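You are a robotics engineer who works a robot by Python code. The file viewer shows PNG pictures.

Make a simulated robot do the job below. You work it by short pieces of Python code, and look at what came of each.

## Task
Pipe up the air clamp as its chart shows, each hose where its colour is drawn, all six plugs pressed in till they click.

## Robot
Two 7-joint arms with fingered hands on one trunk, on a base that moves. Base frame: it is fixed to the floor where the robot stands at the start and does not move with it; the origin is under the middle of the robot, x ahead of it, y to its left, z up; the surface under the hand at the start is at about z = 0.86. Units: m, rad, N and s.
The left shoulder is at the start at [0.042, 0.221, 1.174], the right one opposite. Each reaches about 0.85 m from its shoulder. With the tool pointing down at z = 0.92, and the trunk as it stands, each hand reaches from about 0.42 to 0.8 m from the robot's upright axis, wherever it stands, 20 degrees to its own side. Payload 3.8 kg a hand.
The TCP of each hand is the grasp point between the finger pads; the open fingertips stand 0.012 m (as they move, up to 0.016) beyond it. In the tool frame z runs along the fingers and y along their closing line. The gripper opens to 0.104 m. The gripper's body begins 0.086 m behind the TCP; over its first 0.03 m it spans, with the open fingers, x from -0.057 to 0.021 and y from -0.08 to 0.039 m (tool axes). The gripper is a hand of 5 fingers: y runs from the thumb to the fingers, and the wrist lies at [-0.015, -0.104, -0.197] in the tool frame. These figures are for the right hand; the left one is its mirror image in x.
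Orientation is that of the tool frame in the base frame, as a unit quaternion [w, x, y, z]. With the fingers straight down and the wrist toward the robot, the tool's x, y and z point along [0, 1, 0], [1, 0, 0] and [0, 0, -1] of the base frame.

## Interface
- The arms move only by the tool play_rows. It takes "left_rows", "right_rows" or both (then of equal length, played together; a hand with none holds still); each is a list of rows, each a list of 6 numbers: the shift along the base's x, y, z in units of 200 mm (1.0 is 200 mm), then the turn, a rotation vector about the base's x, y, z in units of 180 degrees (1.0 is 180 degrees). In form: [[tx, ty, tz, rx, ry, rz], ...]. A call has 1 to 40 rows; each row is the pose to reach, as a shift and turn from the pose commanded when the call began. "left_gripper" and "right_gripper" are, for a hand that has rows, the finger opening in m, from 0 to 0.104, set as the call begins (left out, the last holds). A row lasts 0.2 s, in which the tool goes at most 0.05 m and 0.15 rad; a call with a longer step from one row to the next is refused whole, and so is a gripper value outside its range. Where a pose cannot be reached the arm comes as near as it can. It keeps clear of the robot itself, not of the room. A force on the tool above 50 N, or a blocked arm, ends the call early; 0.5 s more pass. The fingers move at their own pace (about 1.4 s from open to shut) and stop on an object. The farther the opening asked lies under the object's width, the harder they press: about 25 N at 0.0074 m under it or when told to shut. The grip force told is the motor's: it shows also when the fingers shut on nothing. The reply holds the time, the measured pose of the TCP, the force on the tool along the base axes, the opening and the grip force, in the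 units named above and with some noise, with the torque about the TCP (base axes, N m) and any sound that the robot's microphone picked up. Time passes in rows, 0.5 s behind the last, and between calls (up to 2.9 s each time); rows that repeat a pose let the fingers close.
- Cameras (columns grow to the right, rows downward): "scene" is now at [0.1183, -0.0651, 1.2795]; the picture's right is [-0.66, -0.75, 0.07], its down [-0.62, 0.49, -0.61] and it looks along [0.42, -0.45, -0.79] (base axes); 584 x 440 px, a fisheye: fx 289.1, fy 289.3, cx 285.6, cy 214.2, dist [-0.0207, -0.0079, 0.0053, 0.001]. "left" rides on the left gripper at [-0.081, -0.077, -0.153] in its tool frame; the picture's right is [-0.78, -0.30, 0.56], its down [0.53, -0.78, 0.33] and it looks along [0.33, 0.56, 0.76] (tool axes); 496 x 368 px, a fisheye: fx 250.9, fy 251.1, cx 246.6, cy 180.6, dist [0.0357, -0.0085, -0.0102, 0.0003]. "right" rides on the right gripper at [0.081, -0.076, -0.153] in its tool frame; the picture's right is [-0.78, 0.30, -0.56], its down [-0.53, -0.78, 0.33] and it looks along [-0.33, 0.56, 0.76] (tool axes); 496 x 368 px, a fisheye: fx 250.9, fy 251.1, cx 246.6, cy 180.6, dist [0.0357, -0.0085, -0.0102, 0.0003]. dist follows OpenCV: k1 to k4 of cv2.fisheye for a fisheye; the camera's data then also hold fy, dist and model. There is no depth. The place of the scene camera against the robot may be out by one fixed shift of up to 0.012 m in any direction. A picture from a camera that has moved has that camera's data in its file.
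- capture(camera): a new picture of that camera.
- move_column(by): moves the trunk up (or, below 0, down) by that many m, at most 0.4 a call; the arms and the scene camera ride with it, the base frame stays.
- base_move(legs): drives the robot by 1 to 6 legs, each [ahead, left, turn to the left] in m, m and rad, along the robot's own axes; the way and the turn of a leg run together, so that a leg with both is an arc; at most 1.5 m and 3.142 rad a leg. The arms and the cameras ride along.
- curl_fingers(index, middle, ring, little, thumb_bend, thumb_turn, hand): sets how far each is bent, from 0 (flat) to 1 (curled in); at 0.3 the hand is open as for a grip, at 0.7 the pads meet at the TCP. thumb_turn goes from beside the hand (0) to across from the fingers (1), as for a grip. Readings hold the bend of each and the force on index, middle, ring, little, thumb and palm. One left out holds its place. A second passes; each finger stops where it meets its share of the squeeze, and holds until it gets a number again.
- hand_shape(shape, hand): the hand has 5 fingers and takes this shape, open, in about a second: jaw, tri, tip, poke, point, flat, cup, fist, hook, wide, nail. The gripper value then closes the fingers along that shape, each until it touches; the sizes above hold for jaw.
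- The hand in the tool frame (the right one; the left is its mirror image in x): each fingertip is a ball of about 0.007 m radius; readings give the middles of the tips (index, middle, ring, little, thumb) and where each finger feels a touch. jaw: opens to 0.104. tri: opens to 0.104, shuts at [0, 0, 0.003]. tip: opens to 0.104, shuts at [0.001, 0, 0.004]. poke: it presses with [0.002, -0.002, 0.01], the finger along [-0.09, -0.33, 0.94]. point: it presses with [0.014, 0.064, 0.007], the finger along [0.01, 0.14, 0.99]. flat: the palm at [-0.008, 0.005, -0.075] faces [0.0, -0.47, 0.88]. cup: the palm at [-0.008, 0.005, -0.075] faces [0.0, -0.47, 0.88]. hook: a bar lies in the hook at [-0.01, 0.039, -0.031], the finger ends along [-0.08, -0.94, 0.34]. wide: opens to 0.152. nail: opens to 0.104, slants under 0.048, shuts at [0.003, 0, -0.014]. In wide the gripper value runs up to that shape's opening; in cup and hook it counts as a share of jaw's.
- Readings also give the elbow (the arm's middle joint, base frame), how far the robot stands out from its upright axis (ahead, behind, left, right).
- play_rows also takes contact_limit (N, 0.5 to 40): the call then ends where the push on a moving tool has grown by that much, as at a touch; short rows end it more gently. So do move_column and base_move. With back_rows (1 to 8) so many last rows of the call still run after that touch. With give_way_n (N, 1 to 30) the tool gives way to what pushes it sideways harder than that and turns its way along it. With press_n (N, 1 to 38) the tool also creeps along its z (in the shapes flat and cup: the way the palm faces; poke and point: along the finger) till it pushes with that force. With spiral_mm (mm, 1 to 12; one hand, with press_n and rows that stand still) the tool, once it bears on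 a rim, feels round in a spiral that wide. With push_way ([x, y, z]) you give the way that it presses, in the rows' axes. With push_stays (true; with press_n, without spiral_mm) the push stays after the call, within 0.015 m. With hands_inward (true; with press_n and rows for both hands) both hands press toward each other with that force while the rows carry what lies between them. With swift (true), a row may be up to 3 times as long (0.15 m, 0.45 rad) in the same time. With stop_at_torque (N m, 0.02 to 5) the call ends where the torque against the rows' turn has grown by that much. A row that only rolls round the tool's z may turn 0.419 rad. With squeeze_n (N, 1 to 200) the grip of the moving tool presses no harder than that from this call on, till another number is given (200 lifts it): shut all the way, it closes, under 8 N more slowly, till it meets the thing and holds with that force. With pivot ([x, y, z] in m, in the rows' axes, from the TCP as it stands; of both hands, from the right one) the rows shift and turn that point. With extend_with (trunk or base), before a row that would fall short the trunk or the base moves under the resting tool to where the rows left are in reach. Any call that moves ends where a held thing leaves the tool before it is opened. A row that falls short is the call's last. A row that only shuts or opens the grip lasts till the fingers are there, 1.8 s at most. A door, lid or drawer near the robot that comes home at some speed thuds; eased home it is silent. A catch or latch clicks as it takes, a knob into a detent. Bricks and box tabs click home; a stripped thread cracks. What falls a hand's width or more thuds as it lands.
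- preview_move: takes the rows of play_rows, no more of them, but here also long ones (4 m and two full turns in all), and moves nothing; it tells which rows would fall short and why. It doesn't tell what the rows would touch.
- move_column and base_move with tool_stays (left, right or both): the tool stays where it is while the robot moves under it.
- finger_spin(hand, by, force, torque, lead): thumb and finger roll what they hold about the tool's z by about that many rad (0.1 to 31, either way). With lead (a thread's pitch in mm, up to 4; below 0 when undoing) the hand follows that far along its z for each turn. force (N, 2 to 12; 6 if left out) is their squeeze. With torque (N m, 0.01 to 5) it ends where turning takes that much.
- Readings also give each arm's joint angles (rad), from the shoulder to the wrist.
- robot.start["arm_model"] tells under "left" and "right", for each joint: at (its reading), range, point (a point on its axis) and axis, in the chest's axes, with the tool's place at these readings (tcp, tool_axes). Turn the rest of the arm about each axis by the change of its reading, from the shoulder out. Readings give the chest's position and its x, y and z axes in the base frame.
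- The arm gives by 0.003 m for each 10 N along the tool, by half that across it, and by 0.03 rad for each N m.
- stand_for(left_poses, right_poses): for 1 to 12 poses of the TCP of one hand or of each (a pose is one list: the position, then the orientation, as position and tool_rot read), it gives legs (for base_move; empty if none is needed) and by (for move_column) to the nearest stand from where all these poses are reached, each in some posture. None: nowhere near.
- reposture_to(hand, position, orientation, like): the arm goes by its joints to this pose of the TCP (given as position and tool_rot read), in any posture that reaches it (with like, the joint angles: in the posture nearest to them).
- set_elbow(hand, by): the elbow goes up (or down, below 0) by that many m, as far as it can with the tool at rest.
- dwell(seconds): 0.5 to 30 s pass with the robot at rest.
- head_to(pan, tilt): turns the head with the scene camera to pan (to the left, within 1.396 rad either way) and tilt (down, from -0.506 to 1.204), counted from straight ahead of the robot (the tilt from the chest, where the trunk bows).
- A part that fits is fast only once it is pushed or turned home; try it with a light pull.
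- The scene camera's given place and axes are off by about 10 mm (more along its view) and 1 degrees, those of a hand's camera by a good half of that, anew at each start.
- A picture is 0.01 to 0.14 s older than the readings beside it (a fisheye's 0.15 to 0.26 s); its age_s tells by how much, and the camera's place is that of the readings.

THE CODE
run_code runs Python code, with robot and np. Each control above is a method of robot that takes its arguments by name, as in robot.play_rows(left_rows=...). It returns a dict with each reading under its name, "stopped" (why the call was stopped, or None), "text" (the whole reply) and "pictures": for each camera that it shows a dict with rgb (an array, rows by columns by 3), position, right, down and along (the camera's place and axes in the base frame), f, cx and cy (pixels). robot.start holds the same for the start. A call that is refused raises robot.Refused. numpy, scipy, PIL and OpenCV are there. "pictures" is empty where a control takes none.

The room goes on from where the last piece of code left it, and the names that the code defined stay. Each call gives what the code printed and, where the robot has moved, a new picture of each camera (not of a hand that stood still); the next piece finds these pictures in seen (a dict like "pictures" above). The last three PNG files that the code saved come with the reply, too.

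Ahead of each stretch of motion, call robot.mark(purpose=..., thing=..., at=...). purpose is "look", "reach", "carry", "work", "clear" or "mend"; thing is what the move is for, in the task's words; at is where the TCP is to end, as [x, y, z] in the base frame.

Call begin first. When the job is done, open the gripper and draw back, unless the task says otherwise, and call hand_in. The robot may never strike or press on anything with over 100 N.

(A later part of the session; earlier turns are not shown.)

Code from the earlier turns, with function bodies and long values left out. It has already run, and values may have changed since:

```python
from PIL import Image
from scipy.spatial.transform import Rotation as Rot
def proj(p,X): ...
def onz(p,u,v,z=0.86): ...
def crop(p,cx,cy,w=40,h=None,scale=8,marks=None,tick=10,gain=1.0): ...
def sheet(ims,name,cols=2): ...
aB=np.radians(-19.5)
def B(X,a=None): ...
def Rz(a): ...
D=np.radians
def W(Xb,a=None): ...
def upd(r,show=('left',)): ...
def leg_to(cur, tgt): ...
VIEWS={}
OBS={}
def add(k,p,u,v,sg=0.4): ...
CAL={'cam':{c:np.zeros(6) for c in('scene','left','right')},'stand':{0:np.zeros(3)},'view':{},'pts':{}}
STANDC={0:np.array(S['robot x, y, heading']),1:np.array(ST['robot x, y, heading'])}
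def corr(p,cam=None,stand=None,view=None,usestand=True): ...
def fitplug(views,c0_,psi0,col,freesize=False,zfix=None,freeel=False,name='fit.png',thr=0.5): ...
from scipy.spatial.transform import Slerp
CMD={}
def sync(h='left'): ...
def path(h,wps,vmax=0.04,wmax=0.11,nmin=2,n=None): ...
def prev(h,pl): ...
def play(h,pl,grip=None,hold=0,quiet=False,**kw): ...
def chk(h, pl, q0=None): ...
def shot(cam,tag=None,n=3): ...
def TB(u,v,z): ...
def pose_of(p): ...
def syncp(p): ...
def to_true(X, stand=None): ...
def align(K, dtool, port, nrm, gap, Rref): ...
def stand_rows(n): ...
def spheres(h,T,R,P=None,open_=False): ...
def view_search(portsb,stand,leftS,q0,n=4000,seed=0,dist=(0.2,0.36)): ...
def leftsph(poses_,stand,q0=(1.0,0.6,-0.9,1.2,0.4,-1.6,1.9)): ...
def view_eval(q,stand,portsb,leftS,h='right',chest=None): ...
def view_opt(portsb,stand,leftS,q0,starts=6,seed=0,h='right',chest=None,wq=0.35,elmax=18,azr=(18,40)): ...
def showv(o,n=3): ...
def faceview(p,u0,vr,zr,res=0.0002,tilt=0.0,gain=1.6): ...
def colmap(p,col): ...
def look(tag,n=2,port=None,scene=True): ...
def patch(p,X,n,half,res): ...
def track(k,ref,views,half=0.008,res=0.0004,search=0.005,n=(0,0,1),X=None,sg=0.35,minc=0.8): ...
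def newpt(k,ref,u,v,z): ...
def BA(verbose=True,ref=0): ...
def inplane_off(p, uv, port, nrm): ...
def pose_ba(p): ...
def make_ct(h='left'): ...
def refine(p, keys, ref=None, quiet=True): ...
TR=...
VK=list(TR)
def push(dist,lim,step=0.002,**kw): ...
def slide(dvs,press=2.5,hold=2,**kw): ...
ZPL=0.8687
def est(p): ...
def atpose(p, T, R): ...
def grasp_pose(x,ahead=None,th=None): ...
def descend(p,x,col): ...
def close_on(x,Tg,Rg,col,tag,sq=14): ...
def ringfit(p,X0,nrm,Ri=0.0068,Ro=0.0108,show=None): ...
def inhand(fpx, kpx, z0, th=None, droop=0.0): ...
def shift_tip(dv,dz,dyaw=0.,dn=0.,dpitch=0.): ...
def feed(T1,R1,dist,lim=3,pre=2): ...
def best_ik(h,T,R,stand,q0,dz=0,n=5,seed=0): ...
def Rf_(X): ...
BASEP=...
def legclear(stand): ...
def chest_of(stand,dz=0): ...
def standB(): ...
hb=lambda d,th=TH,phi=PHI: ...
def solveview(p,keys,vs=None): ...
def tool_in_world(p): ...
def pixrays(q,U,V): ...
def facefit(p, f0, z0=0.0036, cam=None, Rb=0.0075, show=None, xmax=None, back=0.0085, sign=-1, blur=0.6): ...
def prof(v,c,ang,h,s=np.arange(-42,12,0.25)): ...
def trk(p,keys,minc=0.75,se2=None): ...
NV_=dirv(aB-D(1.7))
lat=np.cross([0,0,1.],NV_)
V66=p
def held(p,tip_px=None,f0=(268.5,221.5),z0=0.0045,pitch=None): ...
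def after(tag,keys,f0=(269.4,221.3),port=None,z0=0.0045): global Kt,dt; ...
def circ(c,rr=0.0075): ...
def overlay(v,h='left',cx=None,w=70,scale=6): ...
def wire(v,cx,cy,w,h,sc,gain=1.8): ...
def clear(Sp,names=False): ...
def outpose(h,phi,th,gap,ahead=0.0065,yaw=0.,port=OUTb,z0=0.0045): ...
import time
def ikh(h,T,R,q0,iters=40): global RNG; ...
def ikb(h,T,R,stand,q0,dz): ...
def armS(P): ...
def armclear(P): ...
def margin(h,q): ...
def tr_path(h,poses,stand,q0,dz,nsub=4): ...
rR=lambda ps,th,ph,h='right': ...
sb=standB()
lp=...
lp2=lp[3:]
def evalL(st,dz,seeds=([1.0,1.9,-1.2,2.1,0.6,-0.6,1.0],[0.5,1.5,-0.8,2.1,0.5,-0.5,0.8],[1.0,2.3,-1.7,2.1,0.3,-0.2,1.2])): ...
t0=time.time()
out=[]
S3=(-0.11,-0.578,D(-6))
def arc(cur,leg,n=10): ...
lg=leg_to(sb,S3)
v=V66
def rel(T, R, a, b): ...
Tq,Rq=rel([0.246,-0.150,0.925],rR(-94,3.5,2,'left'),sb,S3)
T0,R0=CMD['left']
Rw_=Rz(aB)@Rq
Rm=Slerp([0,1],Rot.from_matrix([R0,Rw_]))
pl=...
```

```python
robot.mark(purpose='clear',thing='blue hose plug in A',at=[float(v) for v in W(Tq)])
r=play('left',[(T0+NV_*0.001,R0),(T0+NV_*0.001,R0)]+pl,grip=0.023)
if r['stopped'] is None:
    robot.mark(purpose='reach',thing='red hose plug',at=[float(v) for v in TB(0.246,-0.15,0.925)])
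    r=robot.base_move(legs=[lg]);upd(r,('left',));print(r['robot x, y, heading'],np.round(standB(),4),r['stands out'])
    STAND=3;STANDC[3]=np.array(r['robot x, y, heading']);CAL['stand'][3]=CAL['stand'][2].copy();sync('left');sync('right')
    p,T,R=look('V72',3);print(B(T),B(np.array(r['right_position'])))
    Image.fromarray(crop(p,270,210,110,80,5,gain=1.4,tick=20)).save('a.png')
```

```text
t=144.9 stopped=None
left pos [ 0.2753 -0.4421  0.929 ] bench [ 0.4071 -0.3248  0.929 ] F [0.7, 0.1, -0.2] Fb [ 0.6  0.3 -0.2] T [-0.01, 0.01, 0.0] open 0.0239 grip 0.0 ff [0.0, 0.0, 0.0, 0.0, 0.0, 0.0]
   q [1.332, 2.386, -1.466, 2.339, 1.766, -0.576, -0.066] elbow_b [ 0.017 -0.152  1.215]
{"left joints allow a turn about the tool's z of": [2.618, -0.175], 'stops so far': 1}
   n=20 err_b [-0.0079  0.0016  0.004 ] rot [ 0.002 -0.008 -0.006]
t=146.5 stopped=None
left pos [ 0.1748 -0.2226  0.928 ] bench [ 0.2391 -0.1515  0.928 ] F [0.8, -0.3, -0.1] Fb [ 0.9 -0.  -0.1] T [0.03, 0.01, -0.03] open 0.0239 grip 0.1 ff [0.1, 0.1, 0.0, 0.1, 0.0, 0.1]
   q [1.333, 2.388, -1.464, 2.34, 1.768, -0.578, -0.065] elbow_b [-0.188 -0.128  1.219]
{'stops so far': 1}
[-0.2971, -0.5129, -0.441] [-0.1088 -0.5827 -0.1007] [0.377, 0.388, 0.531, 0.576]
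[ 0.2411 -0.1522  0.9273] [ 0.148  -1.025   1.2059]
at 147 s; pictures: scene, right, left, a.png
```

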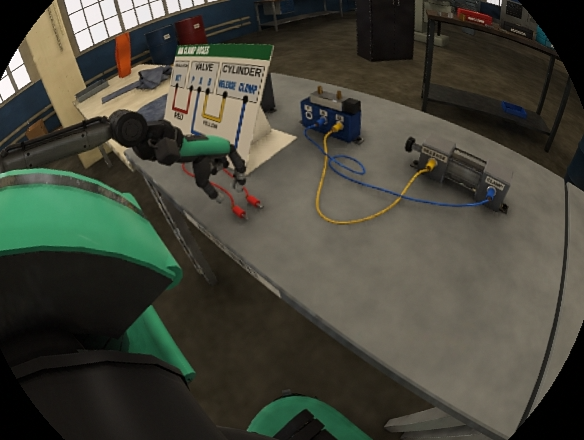

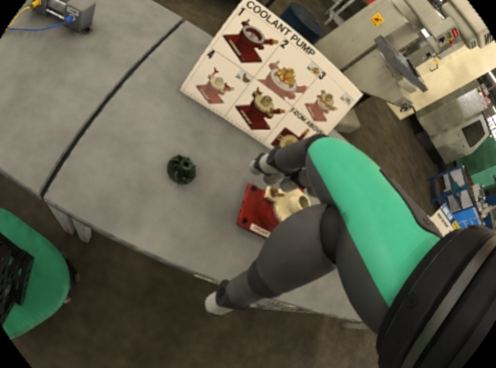

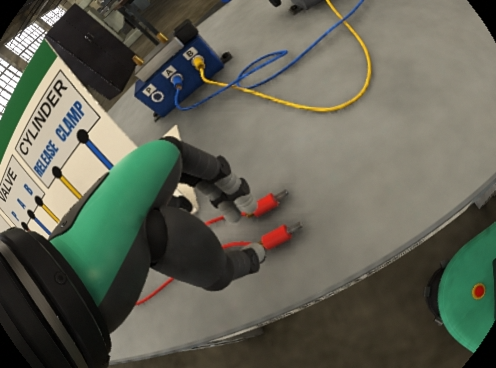

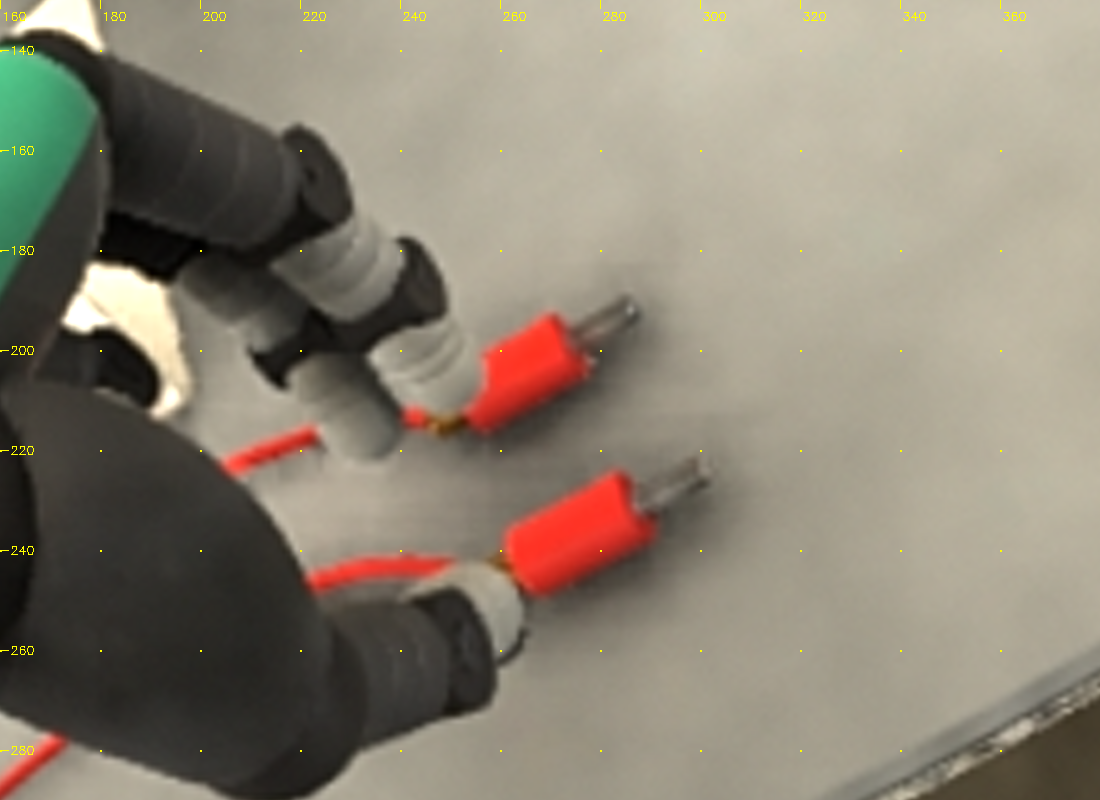

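```python
V72=p
ims=[]
for k in 'P':
    u_,o_=ringfit(p,CAL['pts'][k],NV_,show=ims);print(k,proj(corr(p),CAL['pts'][k]),u_,o_)
Te,Re=est(p)
x=fitplug([atpose(p,Te,Re)],onz(corr(p),275.5,237,ZPL),aB+D(-94),'r',zfix=ZPL,name='b.png')
print(B(onz(corr(p),265.5,204.5,ZPL)),B(CAL['pts']['r2']),B(CAL['pts']['r1']))
Image.fromarray(crop(p,185,70,60,50,8,gain=1.4,tick=10,marks=[tuple(proj(corr(p),CAL['pts'][k])) for k in VK+['P','A','B']])).save('a.png')
```

```text
P [155.8997  98.0611] [157.0231  96.275 ] [-0.0041  0.0011  0.0077  0.0111]
plug [ 0.1832 -0.2263  0.8686] bench [ 0.2482 -0.1522  0.8686] psi_b -93.7 el -0.0 L 0.0250 r 0.0076 cost 3.0
[ 0.2856 -0.1582  0.8687] [ 0.2452 -0.1529  0.8681] [ 0.2836 -0.1554  0.8682]
at 147 s; pictures: b.png, a.png
```

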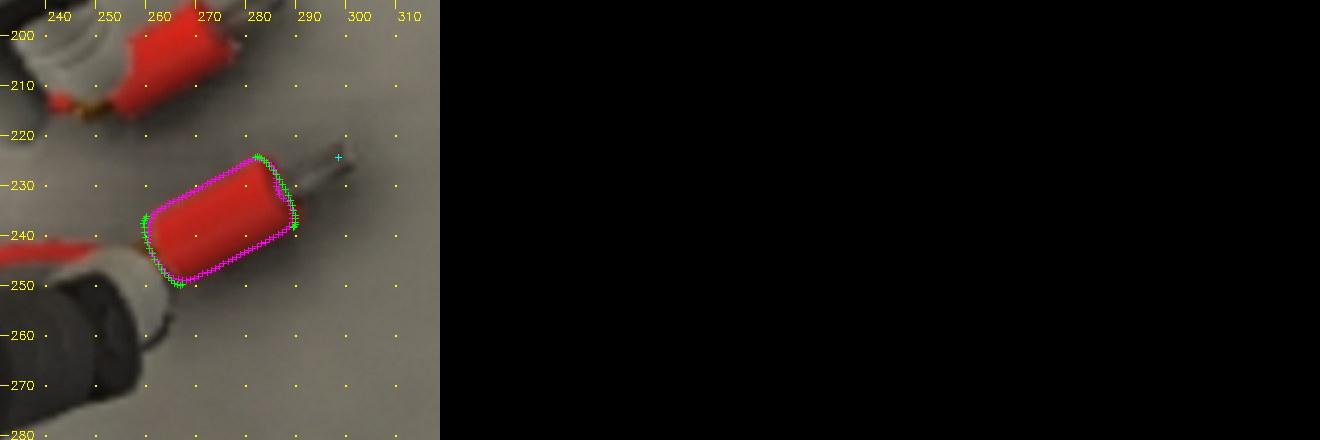

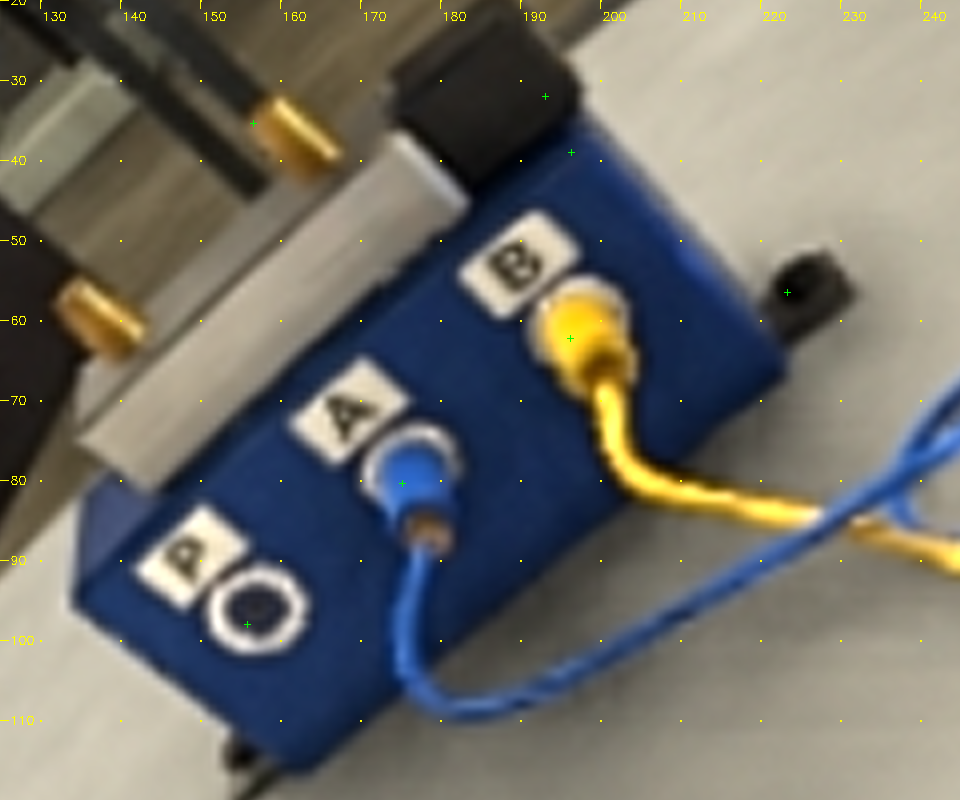

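```python
AHEAD=0.0055
Tg,Rg=grasp_pose(x);Tg=Tg-0.001*Rg[:,1];CMD['left']=(Te,Re)
pl=path('left',[(Tg+[0,0,0.02],Rg)],vmax=0.014)
r=play('left',pl,hold=1)
p,T,R=look('V73',3);Te,Re=est(p)
x=fitplug([atpose(p,Te,Re)],x[:3],x[3],'r',zfix=ZPL,name='b.png')
Tg,Rg=grasp_pose(x);Tg=Tg-0.001*Rg[:,1];print('shift',B(Tg-Te));CMD['left']=(Te,Re)
n=5;sl=Slerp([0,1],Rot.from_matrix([Re,Rg]))
pl=[(np.r_[(Te+(Tg-Te)*min(1,2.0*(i+1)/n))[:2],Te[2]+(Tg[2]-0.003-Te[2])*(i+1)/n],sl(min(1,2.0*(i+1)/n)).as_matrix()) for i in range(n)]
r=play('left',pl,contact_limit=3)
p,T,R=look('V74',2);Te,Re=est(p);print(B(Te))
x=fitplug([atpose(p,Te,Rg)],x[:3],x[3],'r',zfix=ZPL,name='a.png');print('plug in tool',Rg.T@(to_true(x[:3])-Te))
```

```text
t=148.4 stopped=None
left pos [ 0.1824 -0.2207  0.8952] bench [ 0.2456 -0.1472  0.8952] F [0.5, 0.1, 0.1] Fb [0.4 0.3 0.1] T [0.02, 0.02, 0.0] open 0.0239 grip 0.2 ff [0.1, 0.0, 0.0, 0.1, 0.0, 0.0]
   q [1.288, 2.318, -1.539, 2.299, 1.679, -0.476, -0.017] elbow_b [-0.169 -0.117  1.216]
{"left joints allow a turn about the tool's z of": [2.967, 0.0], 'stops so far': 1}
   n=6 err_b [-0.0017 -0.0003  0.0022] rot [-0.    -0.007 -0.002]
plug [ 0.1826 -0.2244  0.8684] bench [ 0.247  -0.1505  0.8684] psi_b -94.0 el -0.0 L 0.0248 r 0.0075 cost 13.8
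shift [-0.0006  0.0016 -0.0226]
t=150.2 stopped=stopped in row 5 (left hand): the force on the tool changed by as much as was asked; the commanded pose now lies on the row's line, as far along as the tool got
left pos [ 0.1815 -0.2172  0.8722] bench [ 0.2436 -0.1442  0.8722] F [0.2, -0.9, 1.1] Fb [ 0.5 -0.8  1.1] T [0.01, 0.02, -0.02] open 0.0242 grip 0.0 ff [0.0, 0.1, 0.0, 0.0, 1.1, 0.0]
   q [1.257, 2.278, -1.588, 2.274, 1.627, -0.422, 0.005] elbow_b [-0.158 -0.112  1.216]
{'left_touch': [None, None, None, None, [-0.0038, -0.0223, 0.0121]], "left joints allow a turn about the tool's z of": [0.0, 0.0], 'stops so far': 1, 'stopped in row 5 (left hand)': "the force on the tool changed by as much as was asked; the commanded pose now lies on the row's line, as far along as the tool got"}
   n=5 err_b [-0.0025  0.001   0.0022] rot [0.001 0.005 0.005]
[ 0.2446 -0.1441  0.8717]
plug [ 0.1821 -0.2248  0.8681] bench [ 0.2467 -0.1511  0.8681] psi_b -93.4 el -0.0 L 0.0249 r 0.0075 cost 5.6
plug in tool [-0.0069  0.0017  0.0041]
at 150 s; pictures: scene, left, b.png, a.png
```

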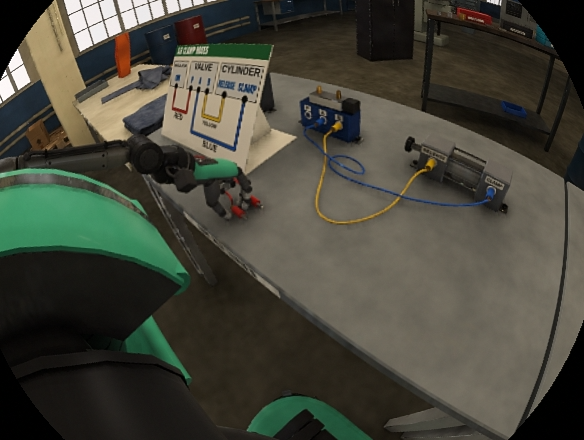

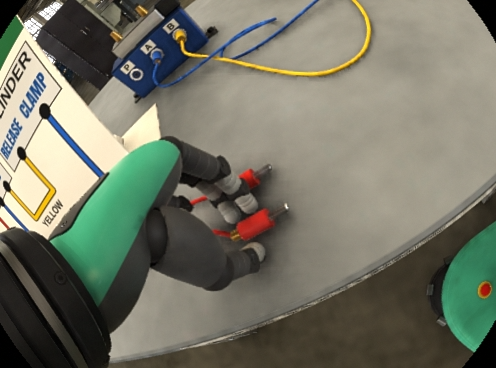

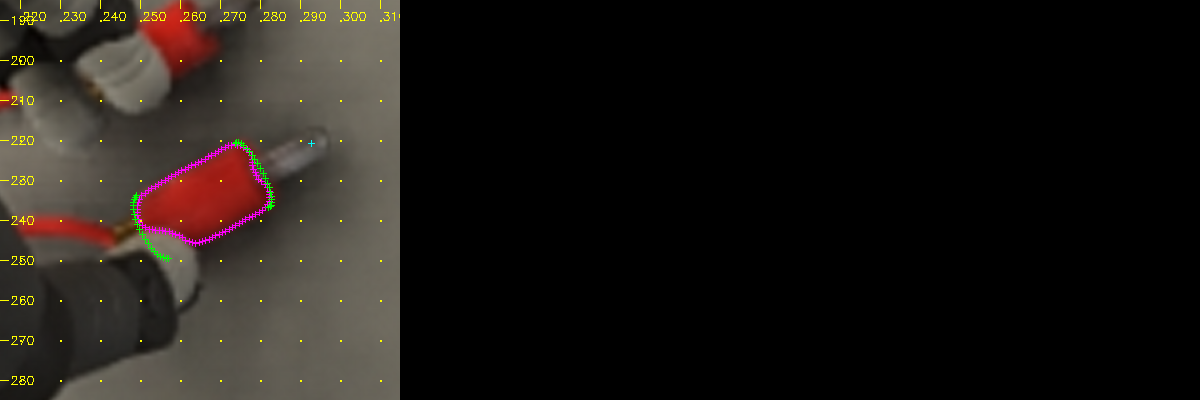

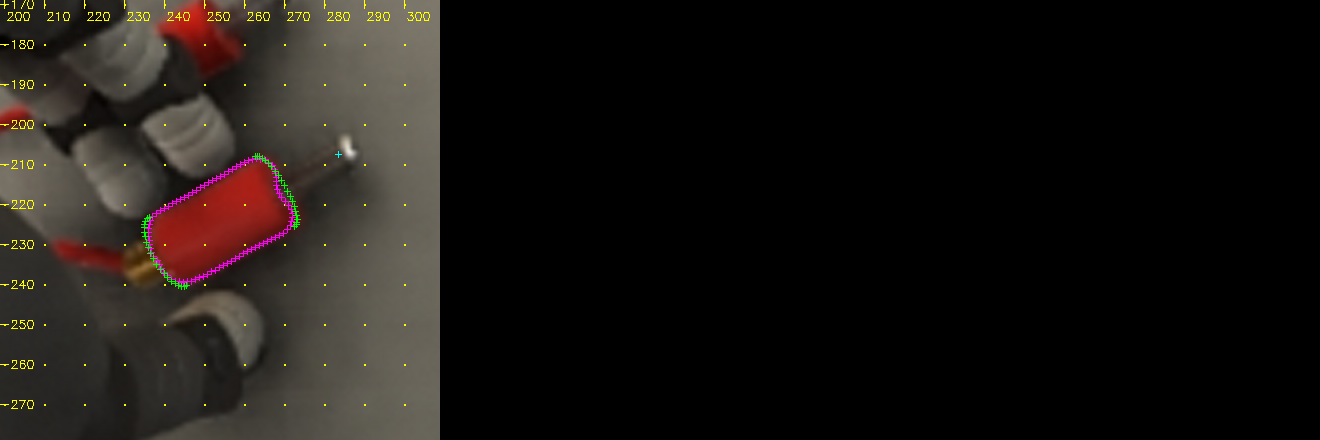

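```python
CMD['left']=(Te,Rg)
d=-0.001*Rg[:,0]+0.0022*Rg[:,1];d[2]=-0.0012
r=play('left',[(Te+d,Rg)],grip=0.0,hold=3,squeeze_n=14);print(r['left_fingertips'])
p,T,R=look('V75',3);V75=p;Kt,dt=held(p,None,(268.5,219.5),0.004)
sheet([crop(p,262,222,40,25,15,gain=1.4,tick=5)],'a.png',1)
# stand correction from the far marks
for v in (V72,VIEWS['V73left'],VIEWS['V74left'],V75):
    u_,o_=ringfit(v,CAL['pts']['P']-lat*0.003,NV_);print(v['name'],proj(corr(v),CAL['pts']['P']),u_,o_)
    if v is not V72: add('P',v,*u_,0.4)
ps=shot('scene','V75',4)
Image.fromarray(crop(ps,390,150,130,85,4.5,gain=1.3,tick=20,marks=[tuple(proj(corr(ps),CAL['pts'][k])) for k in CAL['pts']])).save('b.png')
```

```text
t=151.5 stopped=None
left pos [ 0.1827 -0.2177  0.8722] bench [ 0.2449 -0.1442  0.8722] F [-0.5, 0.0, 2.2] Fb [-0.5 -0.2  2.2] T [0.02, 0.02, 0.0] open 0.0105 grip 13.8 ff [6.8, 5.1, 0.1, 0.0, 14.0, 0.0]
   q [1.255, 2.271, -1.585, 2.271, 1.62, -0.422, 0.016] elbow_b [-0.156 -0.111  1.213]
{'left_mean force': [-0.48, 0.53, 3.04], 'left_touch': [[-0.0073, 0.0045, 0.0033], [0.0082, 0.0051, 0.003], None, None, [-0.0008, -0.0104, 0.0036]], 'right_mean force': [0.06, 0.0, 0.25], "left joints allow a turn about the tool's z of": [0.0, 0.0], 'stops so far': 1}
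   n=4 err_b [-0.0018  0.001   0.0017] rot [0.001 0.005 0.005]
[[-0.0098, 0.0098, 0.0037], [0.0086, 0.0087, 0.003], [0.0253, -0.0073, -0.0577], [0.0361, -0.0078, -0.0647], [0.0006, -0.014, 0.0033]]
V75left front [-0.0222 -0.0016  0.0034] px [271.5 218.3] tip px [287.3 204.5] yaw 10.8 pitch(tool) -1.4 +-0.4 r 0.0093 cost 1298
  held: tip [-0.0376  0.0013  0.0031] yaw 10.7 pitch -1.4
V72left [155.8997  98.0611] [157.0231  96.275 ] [-0.0011  0.0011  0.0077  0.0111]
V73left [146.7572  86.0014] [145.77    84.9647] [0.0027 0.0027 0.0076 0.011 ]
V74left [135.7897  74.722 ] [135.9414  74.1339] [0.002  0.0006 0.0078 0.0111]
V75left [135.268   75.8715] [135.8446  74.7721] [0.0008 0.0007 0.0077 0.011 ]
at 151 s; pictures: scene, left, a.png, b.png
```

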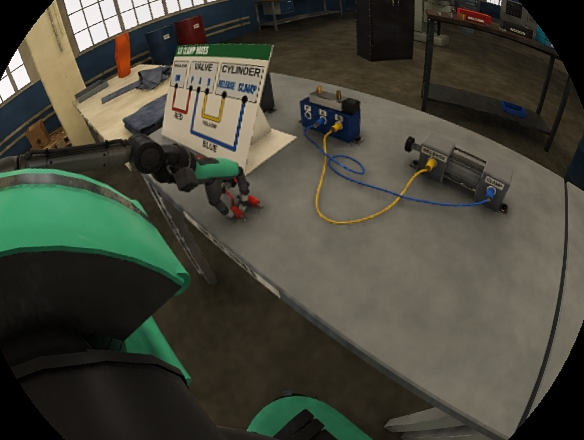

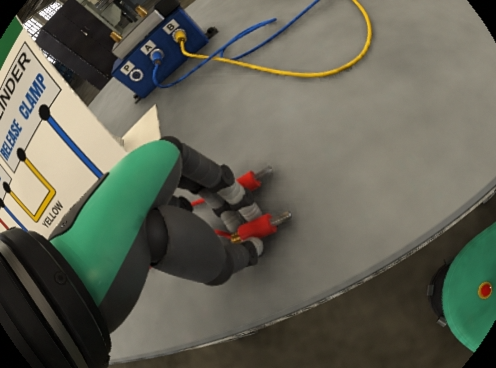

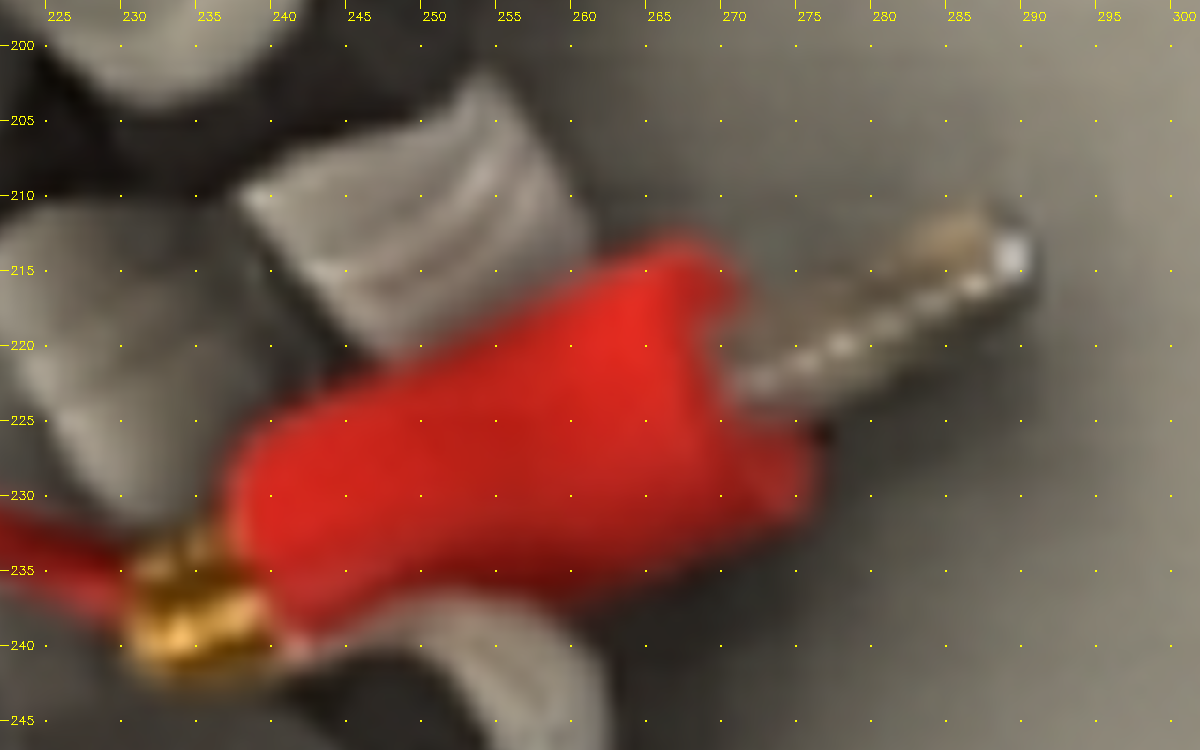

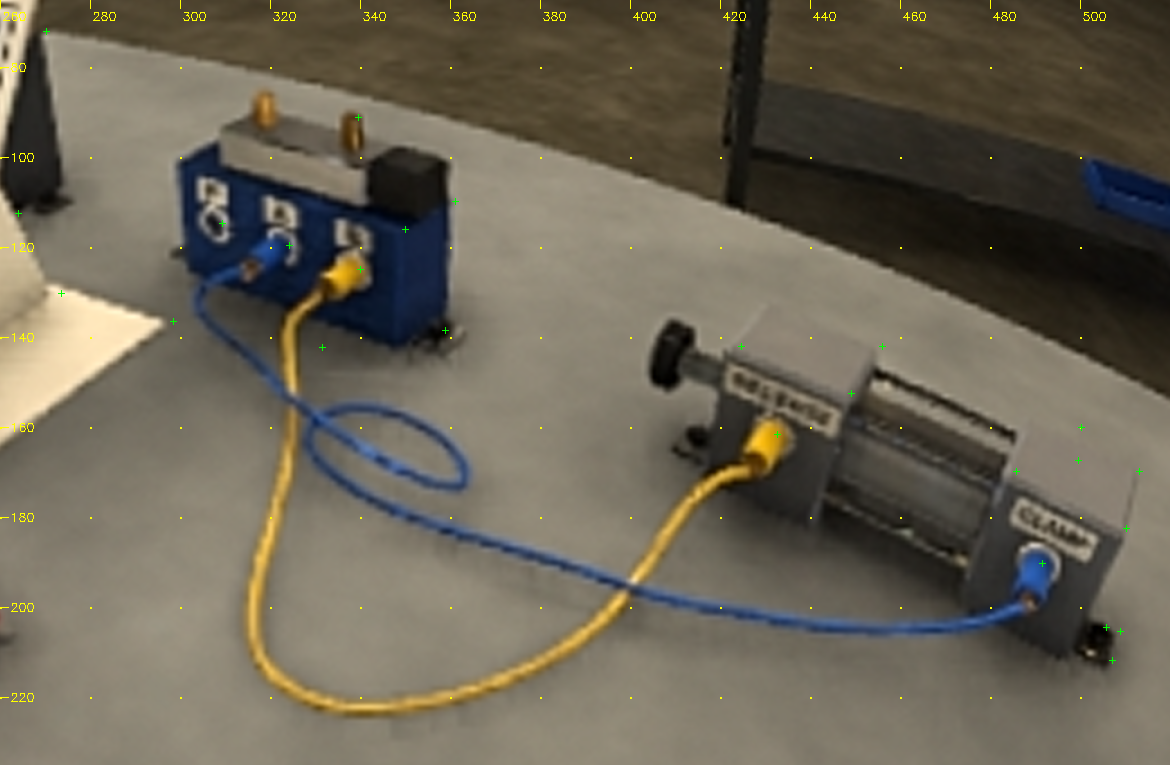

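```python
Kt,dt=held(p,(289.7,214.0),(271,222),0.004)
Kt,dt=held(p,(289.7,214.3),(271,222),0.0042,pitch=D(5.5))
PT=CAL['pts']['P'];portP=to_true(PT)-lat*0.0015
T0,R0=est(p);CMD['left']=(T0,R0)
Tn,Rn=align(Kt,dt,portP,NV_,0.011,hb(-1.7));print(B(Tn))
wps=[(T0+[0,0,0.03],R0),(TB(0.30,-0.18,0.975),hb(-72)),(TB(0.41,-0.18,0.985),hb(-30)),(TB(0.50,-0.12,0.965),hb(-3,D(5))),(Tn-NV_*0.006-lat*0.004+[0,0,0.028],Rn),(Tn,Rn)]
pl=path('left',wps,vmax=0.03,wmax=0.12);print(len(pl));chk('left',pl)
rp=prev('left',pl+[(Tn+NV_*0.035,Rn)])
```

```text
V75left front [-0.02   -0.0032  0.0058] px [271.3 222.3] tip px [290.2 214.1] yaw -5.1 pitch(tool) 5.1 +-0.4 r 0.0076 cost 512
  held: tip [-0.0355 -0.0043  0.0072] yaw -4.2 pitch 5.1
V75left front [-0.0199 -0.0031  0.006 ] px [271.3 222.3] tip px [290.2 214.1] yaw -5.1 pitch(tool) 5.1 +-0.4 r 0.0076 cost 512
  held: tip [-0.0353 -0.0044  0.0076] yaw -4.8 pitch 5.5
[ 0.531  -0.0664  0.9084]
19
ik err 0.0002 q end [ 1.24  0.9  -0.84  1.03  0.45 -1.69  1.66] {'chart': (0.013, 23, 15), 'gus0.01': (0.046, 30, 18), 'valve': (0.03, 13, 18), 'valvetop': (0.042, 13, 17), 'table': (0.013, 28, 0)}
preview: every row is in reach
left fingertips at the last pose, as now bent (base frame): [[0.523, -0.247, 0.905], [0.505, -0.243, 0.904], [0.479, -0.254, 0.963], [0.468, -0.252, 0.969], [0.507, -0.268, 0.904]]
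at 151 s; pictures: scene
```

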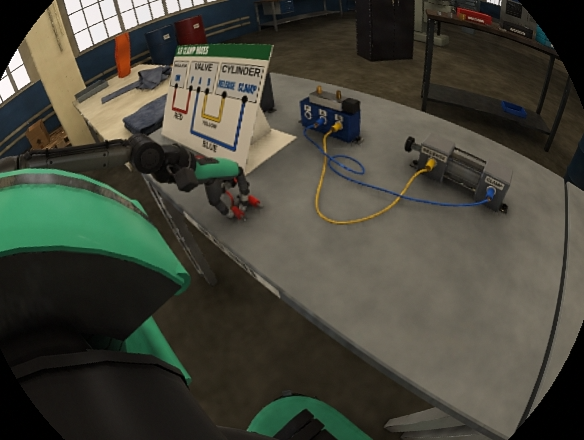

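```python
wps=[(T0+[0,0,0.03],R0),(TB(0.30,-0.185,0.97),hb(-72)),(TB(0.41,-0.195,0.975),hb(-30)),(TB(0.505,-0.145,0.955),hb(-3,D(4))),(Tn-NV_*0.001-lat*0.007+[0,0,0.024],Rn),(Tn,Rn)]
pl=path('left',wps,vmax=0.03,wmax=0.12);print(len(pl));chk('left',pl)
robot.mark(purpose='carry',thing='red hose plug to valve P',at=[float(v) for v in Tn])
r=play('left',pl,hold=1);print(r['left_fingertips'])
p,T,R=look('V76',4);V76=p
for k in ('vcorR','vcorF','gus','gus2','footL','sil2','vbolt'):
    rf,h,rs,se=TR[k];print(k,track(k,rf,[p],half=h,res=rs,search=se+0.002,sg=0.5,minc=0.75),end=' ')
q=corr(p)
Image.fromarray(crop(p,248,184,248,184,2.4,marks=[tuple(proj(q,CAL['pts'][k])) for k in VK+['A','B','P','foot']],tick=50,gain=1.3)).save('c.png')
Image.fromarray(crop(p,265,222,40,25,15,gain=1.5,tick=5)).save('a.png')
```

```text
20
ik err 0.0002 q end [ 1.26  0.91 -0.88  1.03  0.48 -1.69  1.68] {'chart': (0.03, 23, 16), 'gus0.01': (0.046, 30, 19), 'valve': (0.03, 13, 18), 'valvetop': (0.04, 13, 17), 'table': (0.013, 28, 0)}
t=156.2 stopped=None
left pos [ 0.4776 -0.2399  0.9057] bench [ 0.5303 -0.0667  0.9057] F [0.6, 0.9, -0.1] Fb [ 0.3  1.  -0.1] T [-0.02, -0.02, -0.02] open 0.0075 grip 14.4 ff [7.0, 5.5, 0.1, 0.0, 11.5, 0.0]
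   q [1.267, 0.922, -0.909, 1.042, 0.504, -1.677, 1.689] elbow_b [ 0.173 -0.169  1.071]
{'left_touch': [[-0.0082, 0.0045, 0.0045], [0.0082, 0.0048, 0.0033], None, None, [0.0004, -0.009, 0.0049]], "left joints allow a turn about the tool's z of": [2.443, -0.524], 'stops so far': 1}
   n=21 err_b [-0.0007 -0.0003 -0.0027] rot [-0.001  0.    -0.005]
[[-0.0085, 0.0101, 0.0045], [0.0086, 0.0087, 0.003], [0.0249, -0.0037, -0.0663], [0.0372, -0.0049, -0.0712], [0.0006, -0.014, 0.0033]]
vcorR [] vcorF [] gus [('V76left', 0.8)] gus2 [('V76left', 0.97)] footL [('V76left', 0.99)] sil2 [('V76left', 0.39, 'x')] vbolt []
at 156 s; pictures: scene, left, c.png, a.png
```

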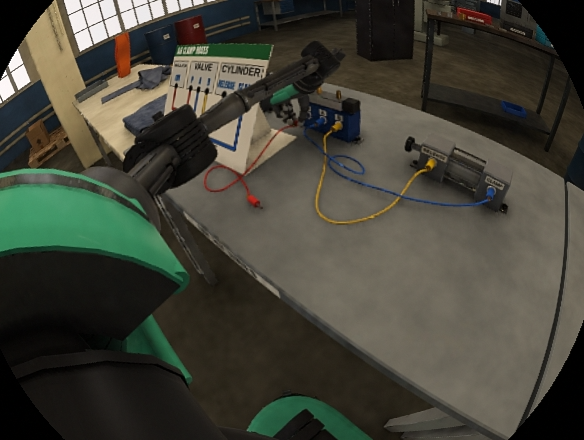

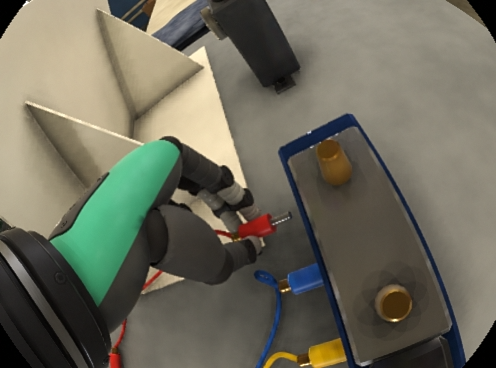

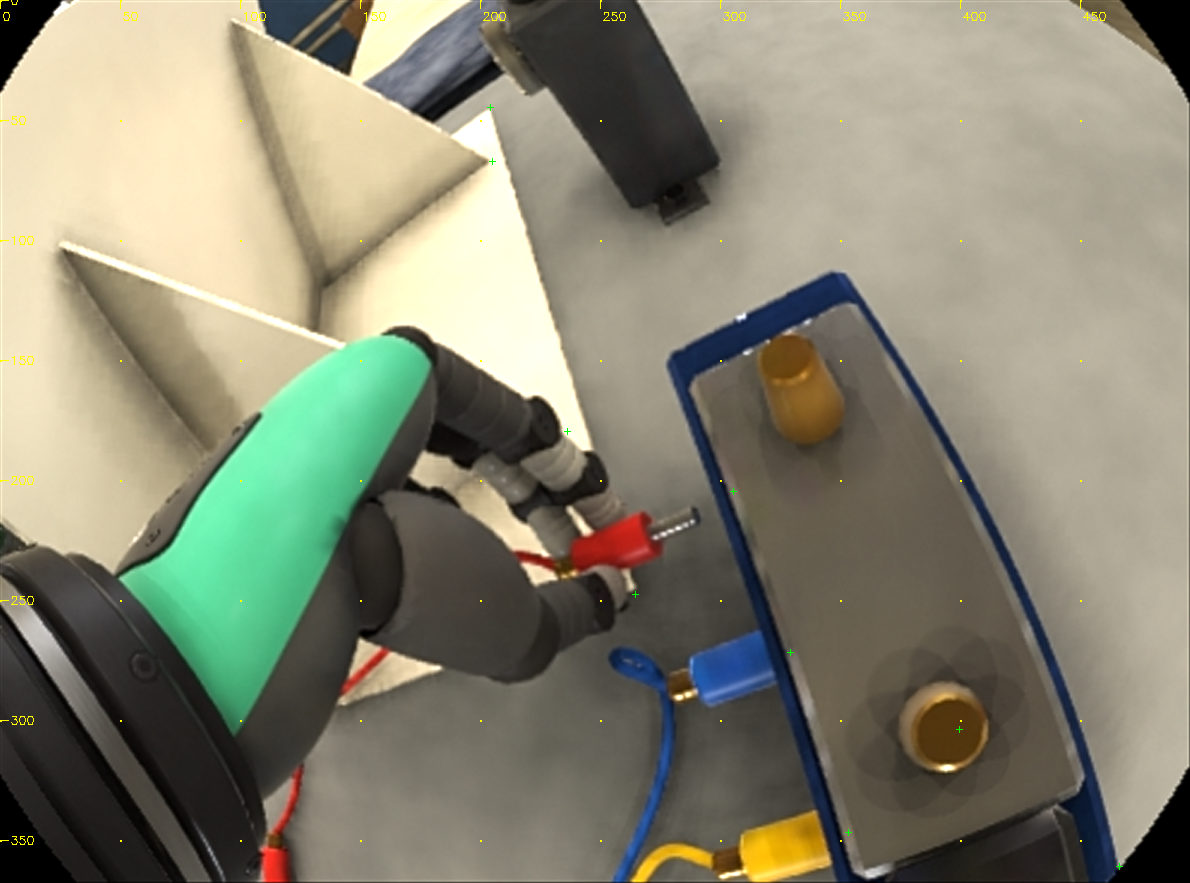

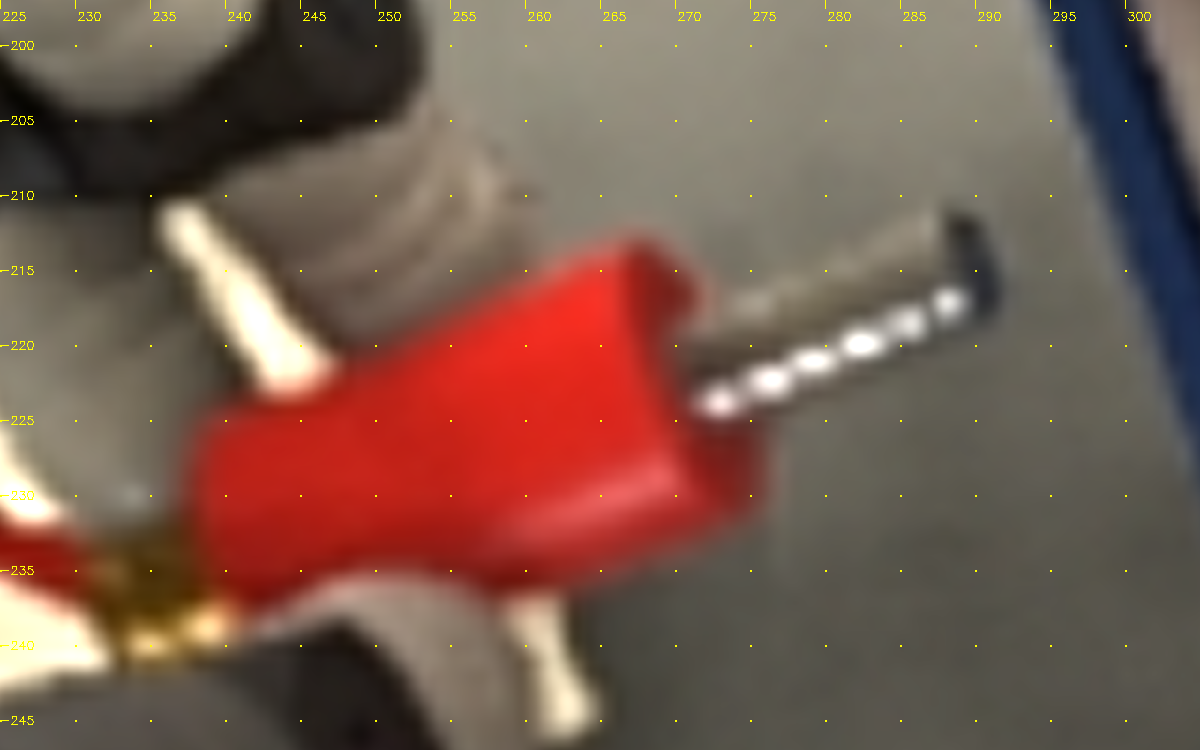

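```python
OBS['gus']=[o for o in OBS['gus'] if o[0]!='V76left']
S1=onz(corr(V66),376.3,9.7,0.9818);print(B(S1))
ims=[]
for n in ('V67left','V68left','V71left','V76left'):
    v=VIEWS[n]
    for X in (S1,CAL['pts']['sil2']):
        uv=proj(corr(v),X);ims.append(crop(v,uv[0],uv[1],20,20,8,gain=1.6,tick=5,marks=[tuple(uv)]))
sheet(ims,'a.png',4)
Image.fromarray(crop(p,310,315,50,52,8,gain=1.5,tick=10,marks=[tuple(proj(q,CAL['pts'][k]-NV_*s))+((255,0,0),) for s in (0,0.0125,0.025,0.031) for k in 'AB'])).save('b.png')
```

```text
[ 0.6087 -0.0871  0.9818]
at 156 s; pictures: a.png, b.png
```

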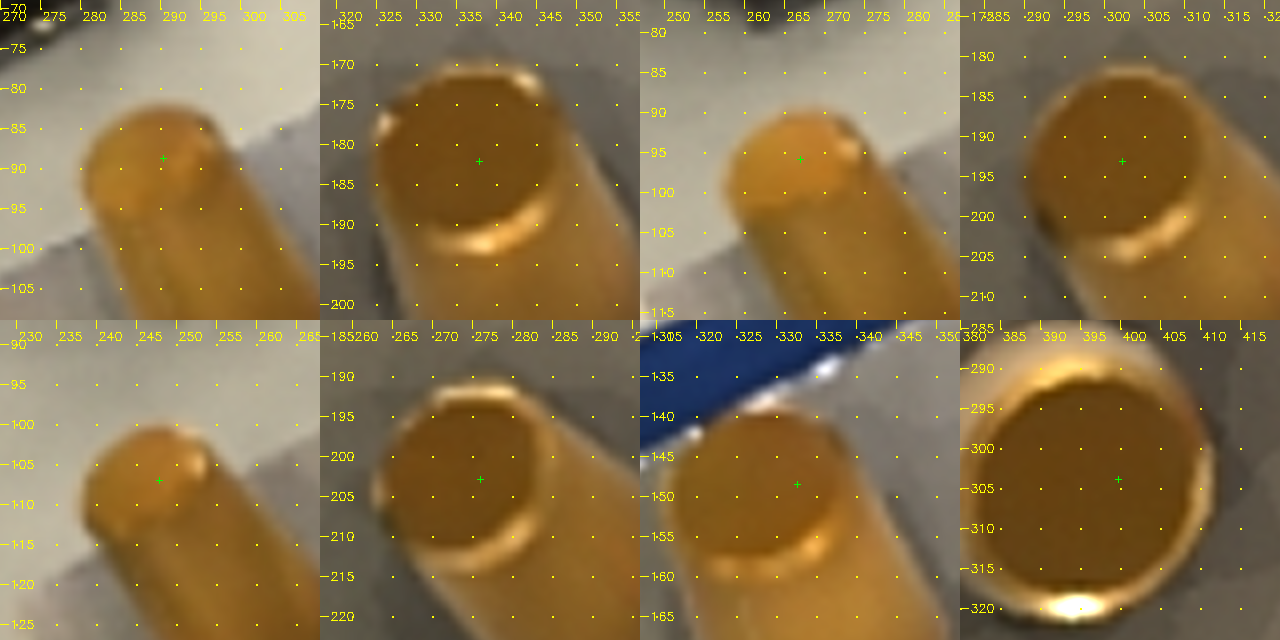

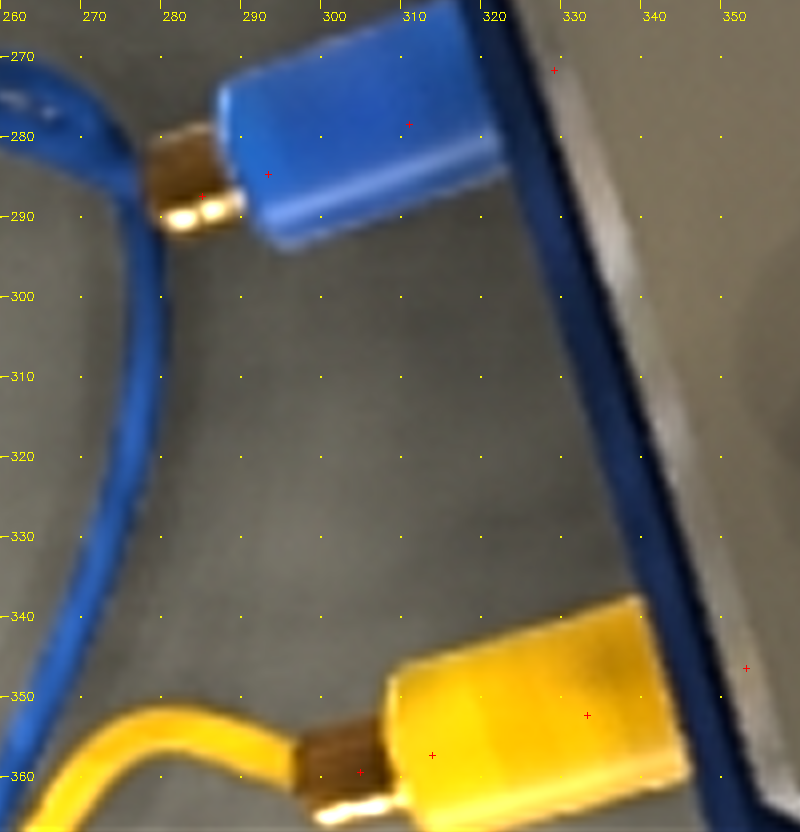

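```python
pk={'S1t':{'V66left':(376.3,9.7),'V67left':(288.7,88.3),'V68left':(265.0,95.8),'V71left':(245.8,106.8),'V76left':(327.3,148.5)},
    'S2t':{'V66left':(449.7,59.3),'V67left':(336.0,181.0),'V68left':(301.3,192.3),'V71left':(273.8,202.0),'V76left':(395.1,304.6)},
    'ynut':{'V67left':(282.7,291.2),'V71left':(246.0,296.0),'V76left':(302.5,358.7),'V66left':(383.8,212.3)}}
for k,dd in pk.items():
    for n,uv in dd.items(): add(k,VIEWS[n],*uv,0.4 if k!='ynut' else 0.6)
BA(1);CTM=CT=make_ct()
for k in ['P','A','B','S1t','S2t','ynut']: print(k,B(CAL['pts'][k]))
print(B(CAL['view']['V76left'][:3]),B(CAL['view']['V76left'][3:]))
PT=CAL['pts']['P'];q=corr(p)
print('A12',proj(q,CAL['pts']['A']-NV_*0.0125),'B12',proj(q,CAL['pts']['B']-NV_*0.0125),'bnut',proj(q,CAL['pts']['ynut']+CAL['pts']['A']-CAL['pts']['B']))
Kt,dt=held(p,(289.8,214.9),(271.2,222.5),0.0045)
Tw,Rw=tool_in_world(p);e=Tw+Rw@Kt-PT;print('   tool',B(Tw),'pose_of',B(pose_of(p)[0]),'tip-port n,lat,z',np.round(1000*np.array([e@NV_,e@lat,e[2]]),1),'dir',B(Rw@dt))
mk=[tuple(proj(q,PT-NV_*s))+((255,0,0),) for s in (0,0.011,0.018,0.0266,0.039,0.051)]
Image.fromarray(crop(p,270,218,40,25,15,gain=1.5,tick=5,marks=mk)).save('a.png')
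```

```text
A0scene rms 0.36 [('chBR', [1.5, -0.1])] [-0.2  0.9  0.6  1.  -0.1  0.5]
V26left rms 0.62 [('cyB', [1.9, -0.2])] [ 0.6 -0.3  0.8  0.6 -0.8  1.3]
V31left rms 1.72 [('cyA', [2.0, 2.9]), ('cyB', [-3.3, -0.6])] [-1.2  0.2 -1.4  0.9 -0.8  1.6]
V55left rms 0.52 [('cyC', [-0.3, -1.5])] [ 0.3  0.3  0.7  0.4 -2.9  0.1]
V66left rms 0.45 [('ynut', [-1.6, -0.3])] [-0.3  0.3 -0.6 -1.7  0.4  0.1]
V76left rms 0.54 [('ynut', [0.4, 1.5])] [ 0.3 -0.7 -0.7 -0.6  0.   0.2]
cost 257.1 zt 0.8611 +- 0.0006 left cam [-0.0012 -0.0042 -0.0002 -0.0102 -0.0008 -0.0074] {1: array([ 0.0009,  0.0004, -0.0011]), 2: array([ 0.0009,  0.0007, -0.0011]), 3: array([ 0.0013, -0.0004,  0.0001]), 0: array([0., 0., 0.])}
P [ 0.5789 -0.0677  0.9047]
A [ 0.5773 -0.1174  0.9047]
B [ 0.5761 -0.1671  0.9047]
S1t [ 0.6078 -0.0878  0.9829]
S2t [ 0.6058 -0.1476  0.9826]
ynut [ 0.5458 -0.1666  0.9061]
[ 0.0005 -0.0006 -0.0007] [-0.0006 -0.0002  0.0002]
A12 [308.5976 278.1699] B12 [330.8475 352.3999] bnut [283.0098 287.2754]
V76left front [-0.0197 -0.0029  0.0063] px [271.1 222.1] tip px [290.2 214.8] yaw -7.6 pitch(tool) 5.2 +-0.3 r 0.0071 cost 524
  held: tip [-0.0351 -0.0049  0.0077] yaw -7.4 pitch 5.2
   tool [ 0.5307 -0.0661  0.9052] pose_of [ 0.5289 -0.0655  0.906 ] tip-port n,lat,z [-12.2  -1.7  -3.9] dir [ 0.9967 -0.0811  0.0047]
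at 156 s; pictures: a.png
```

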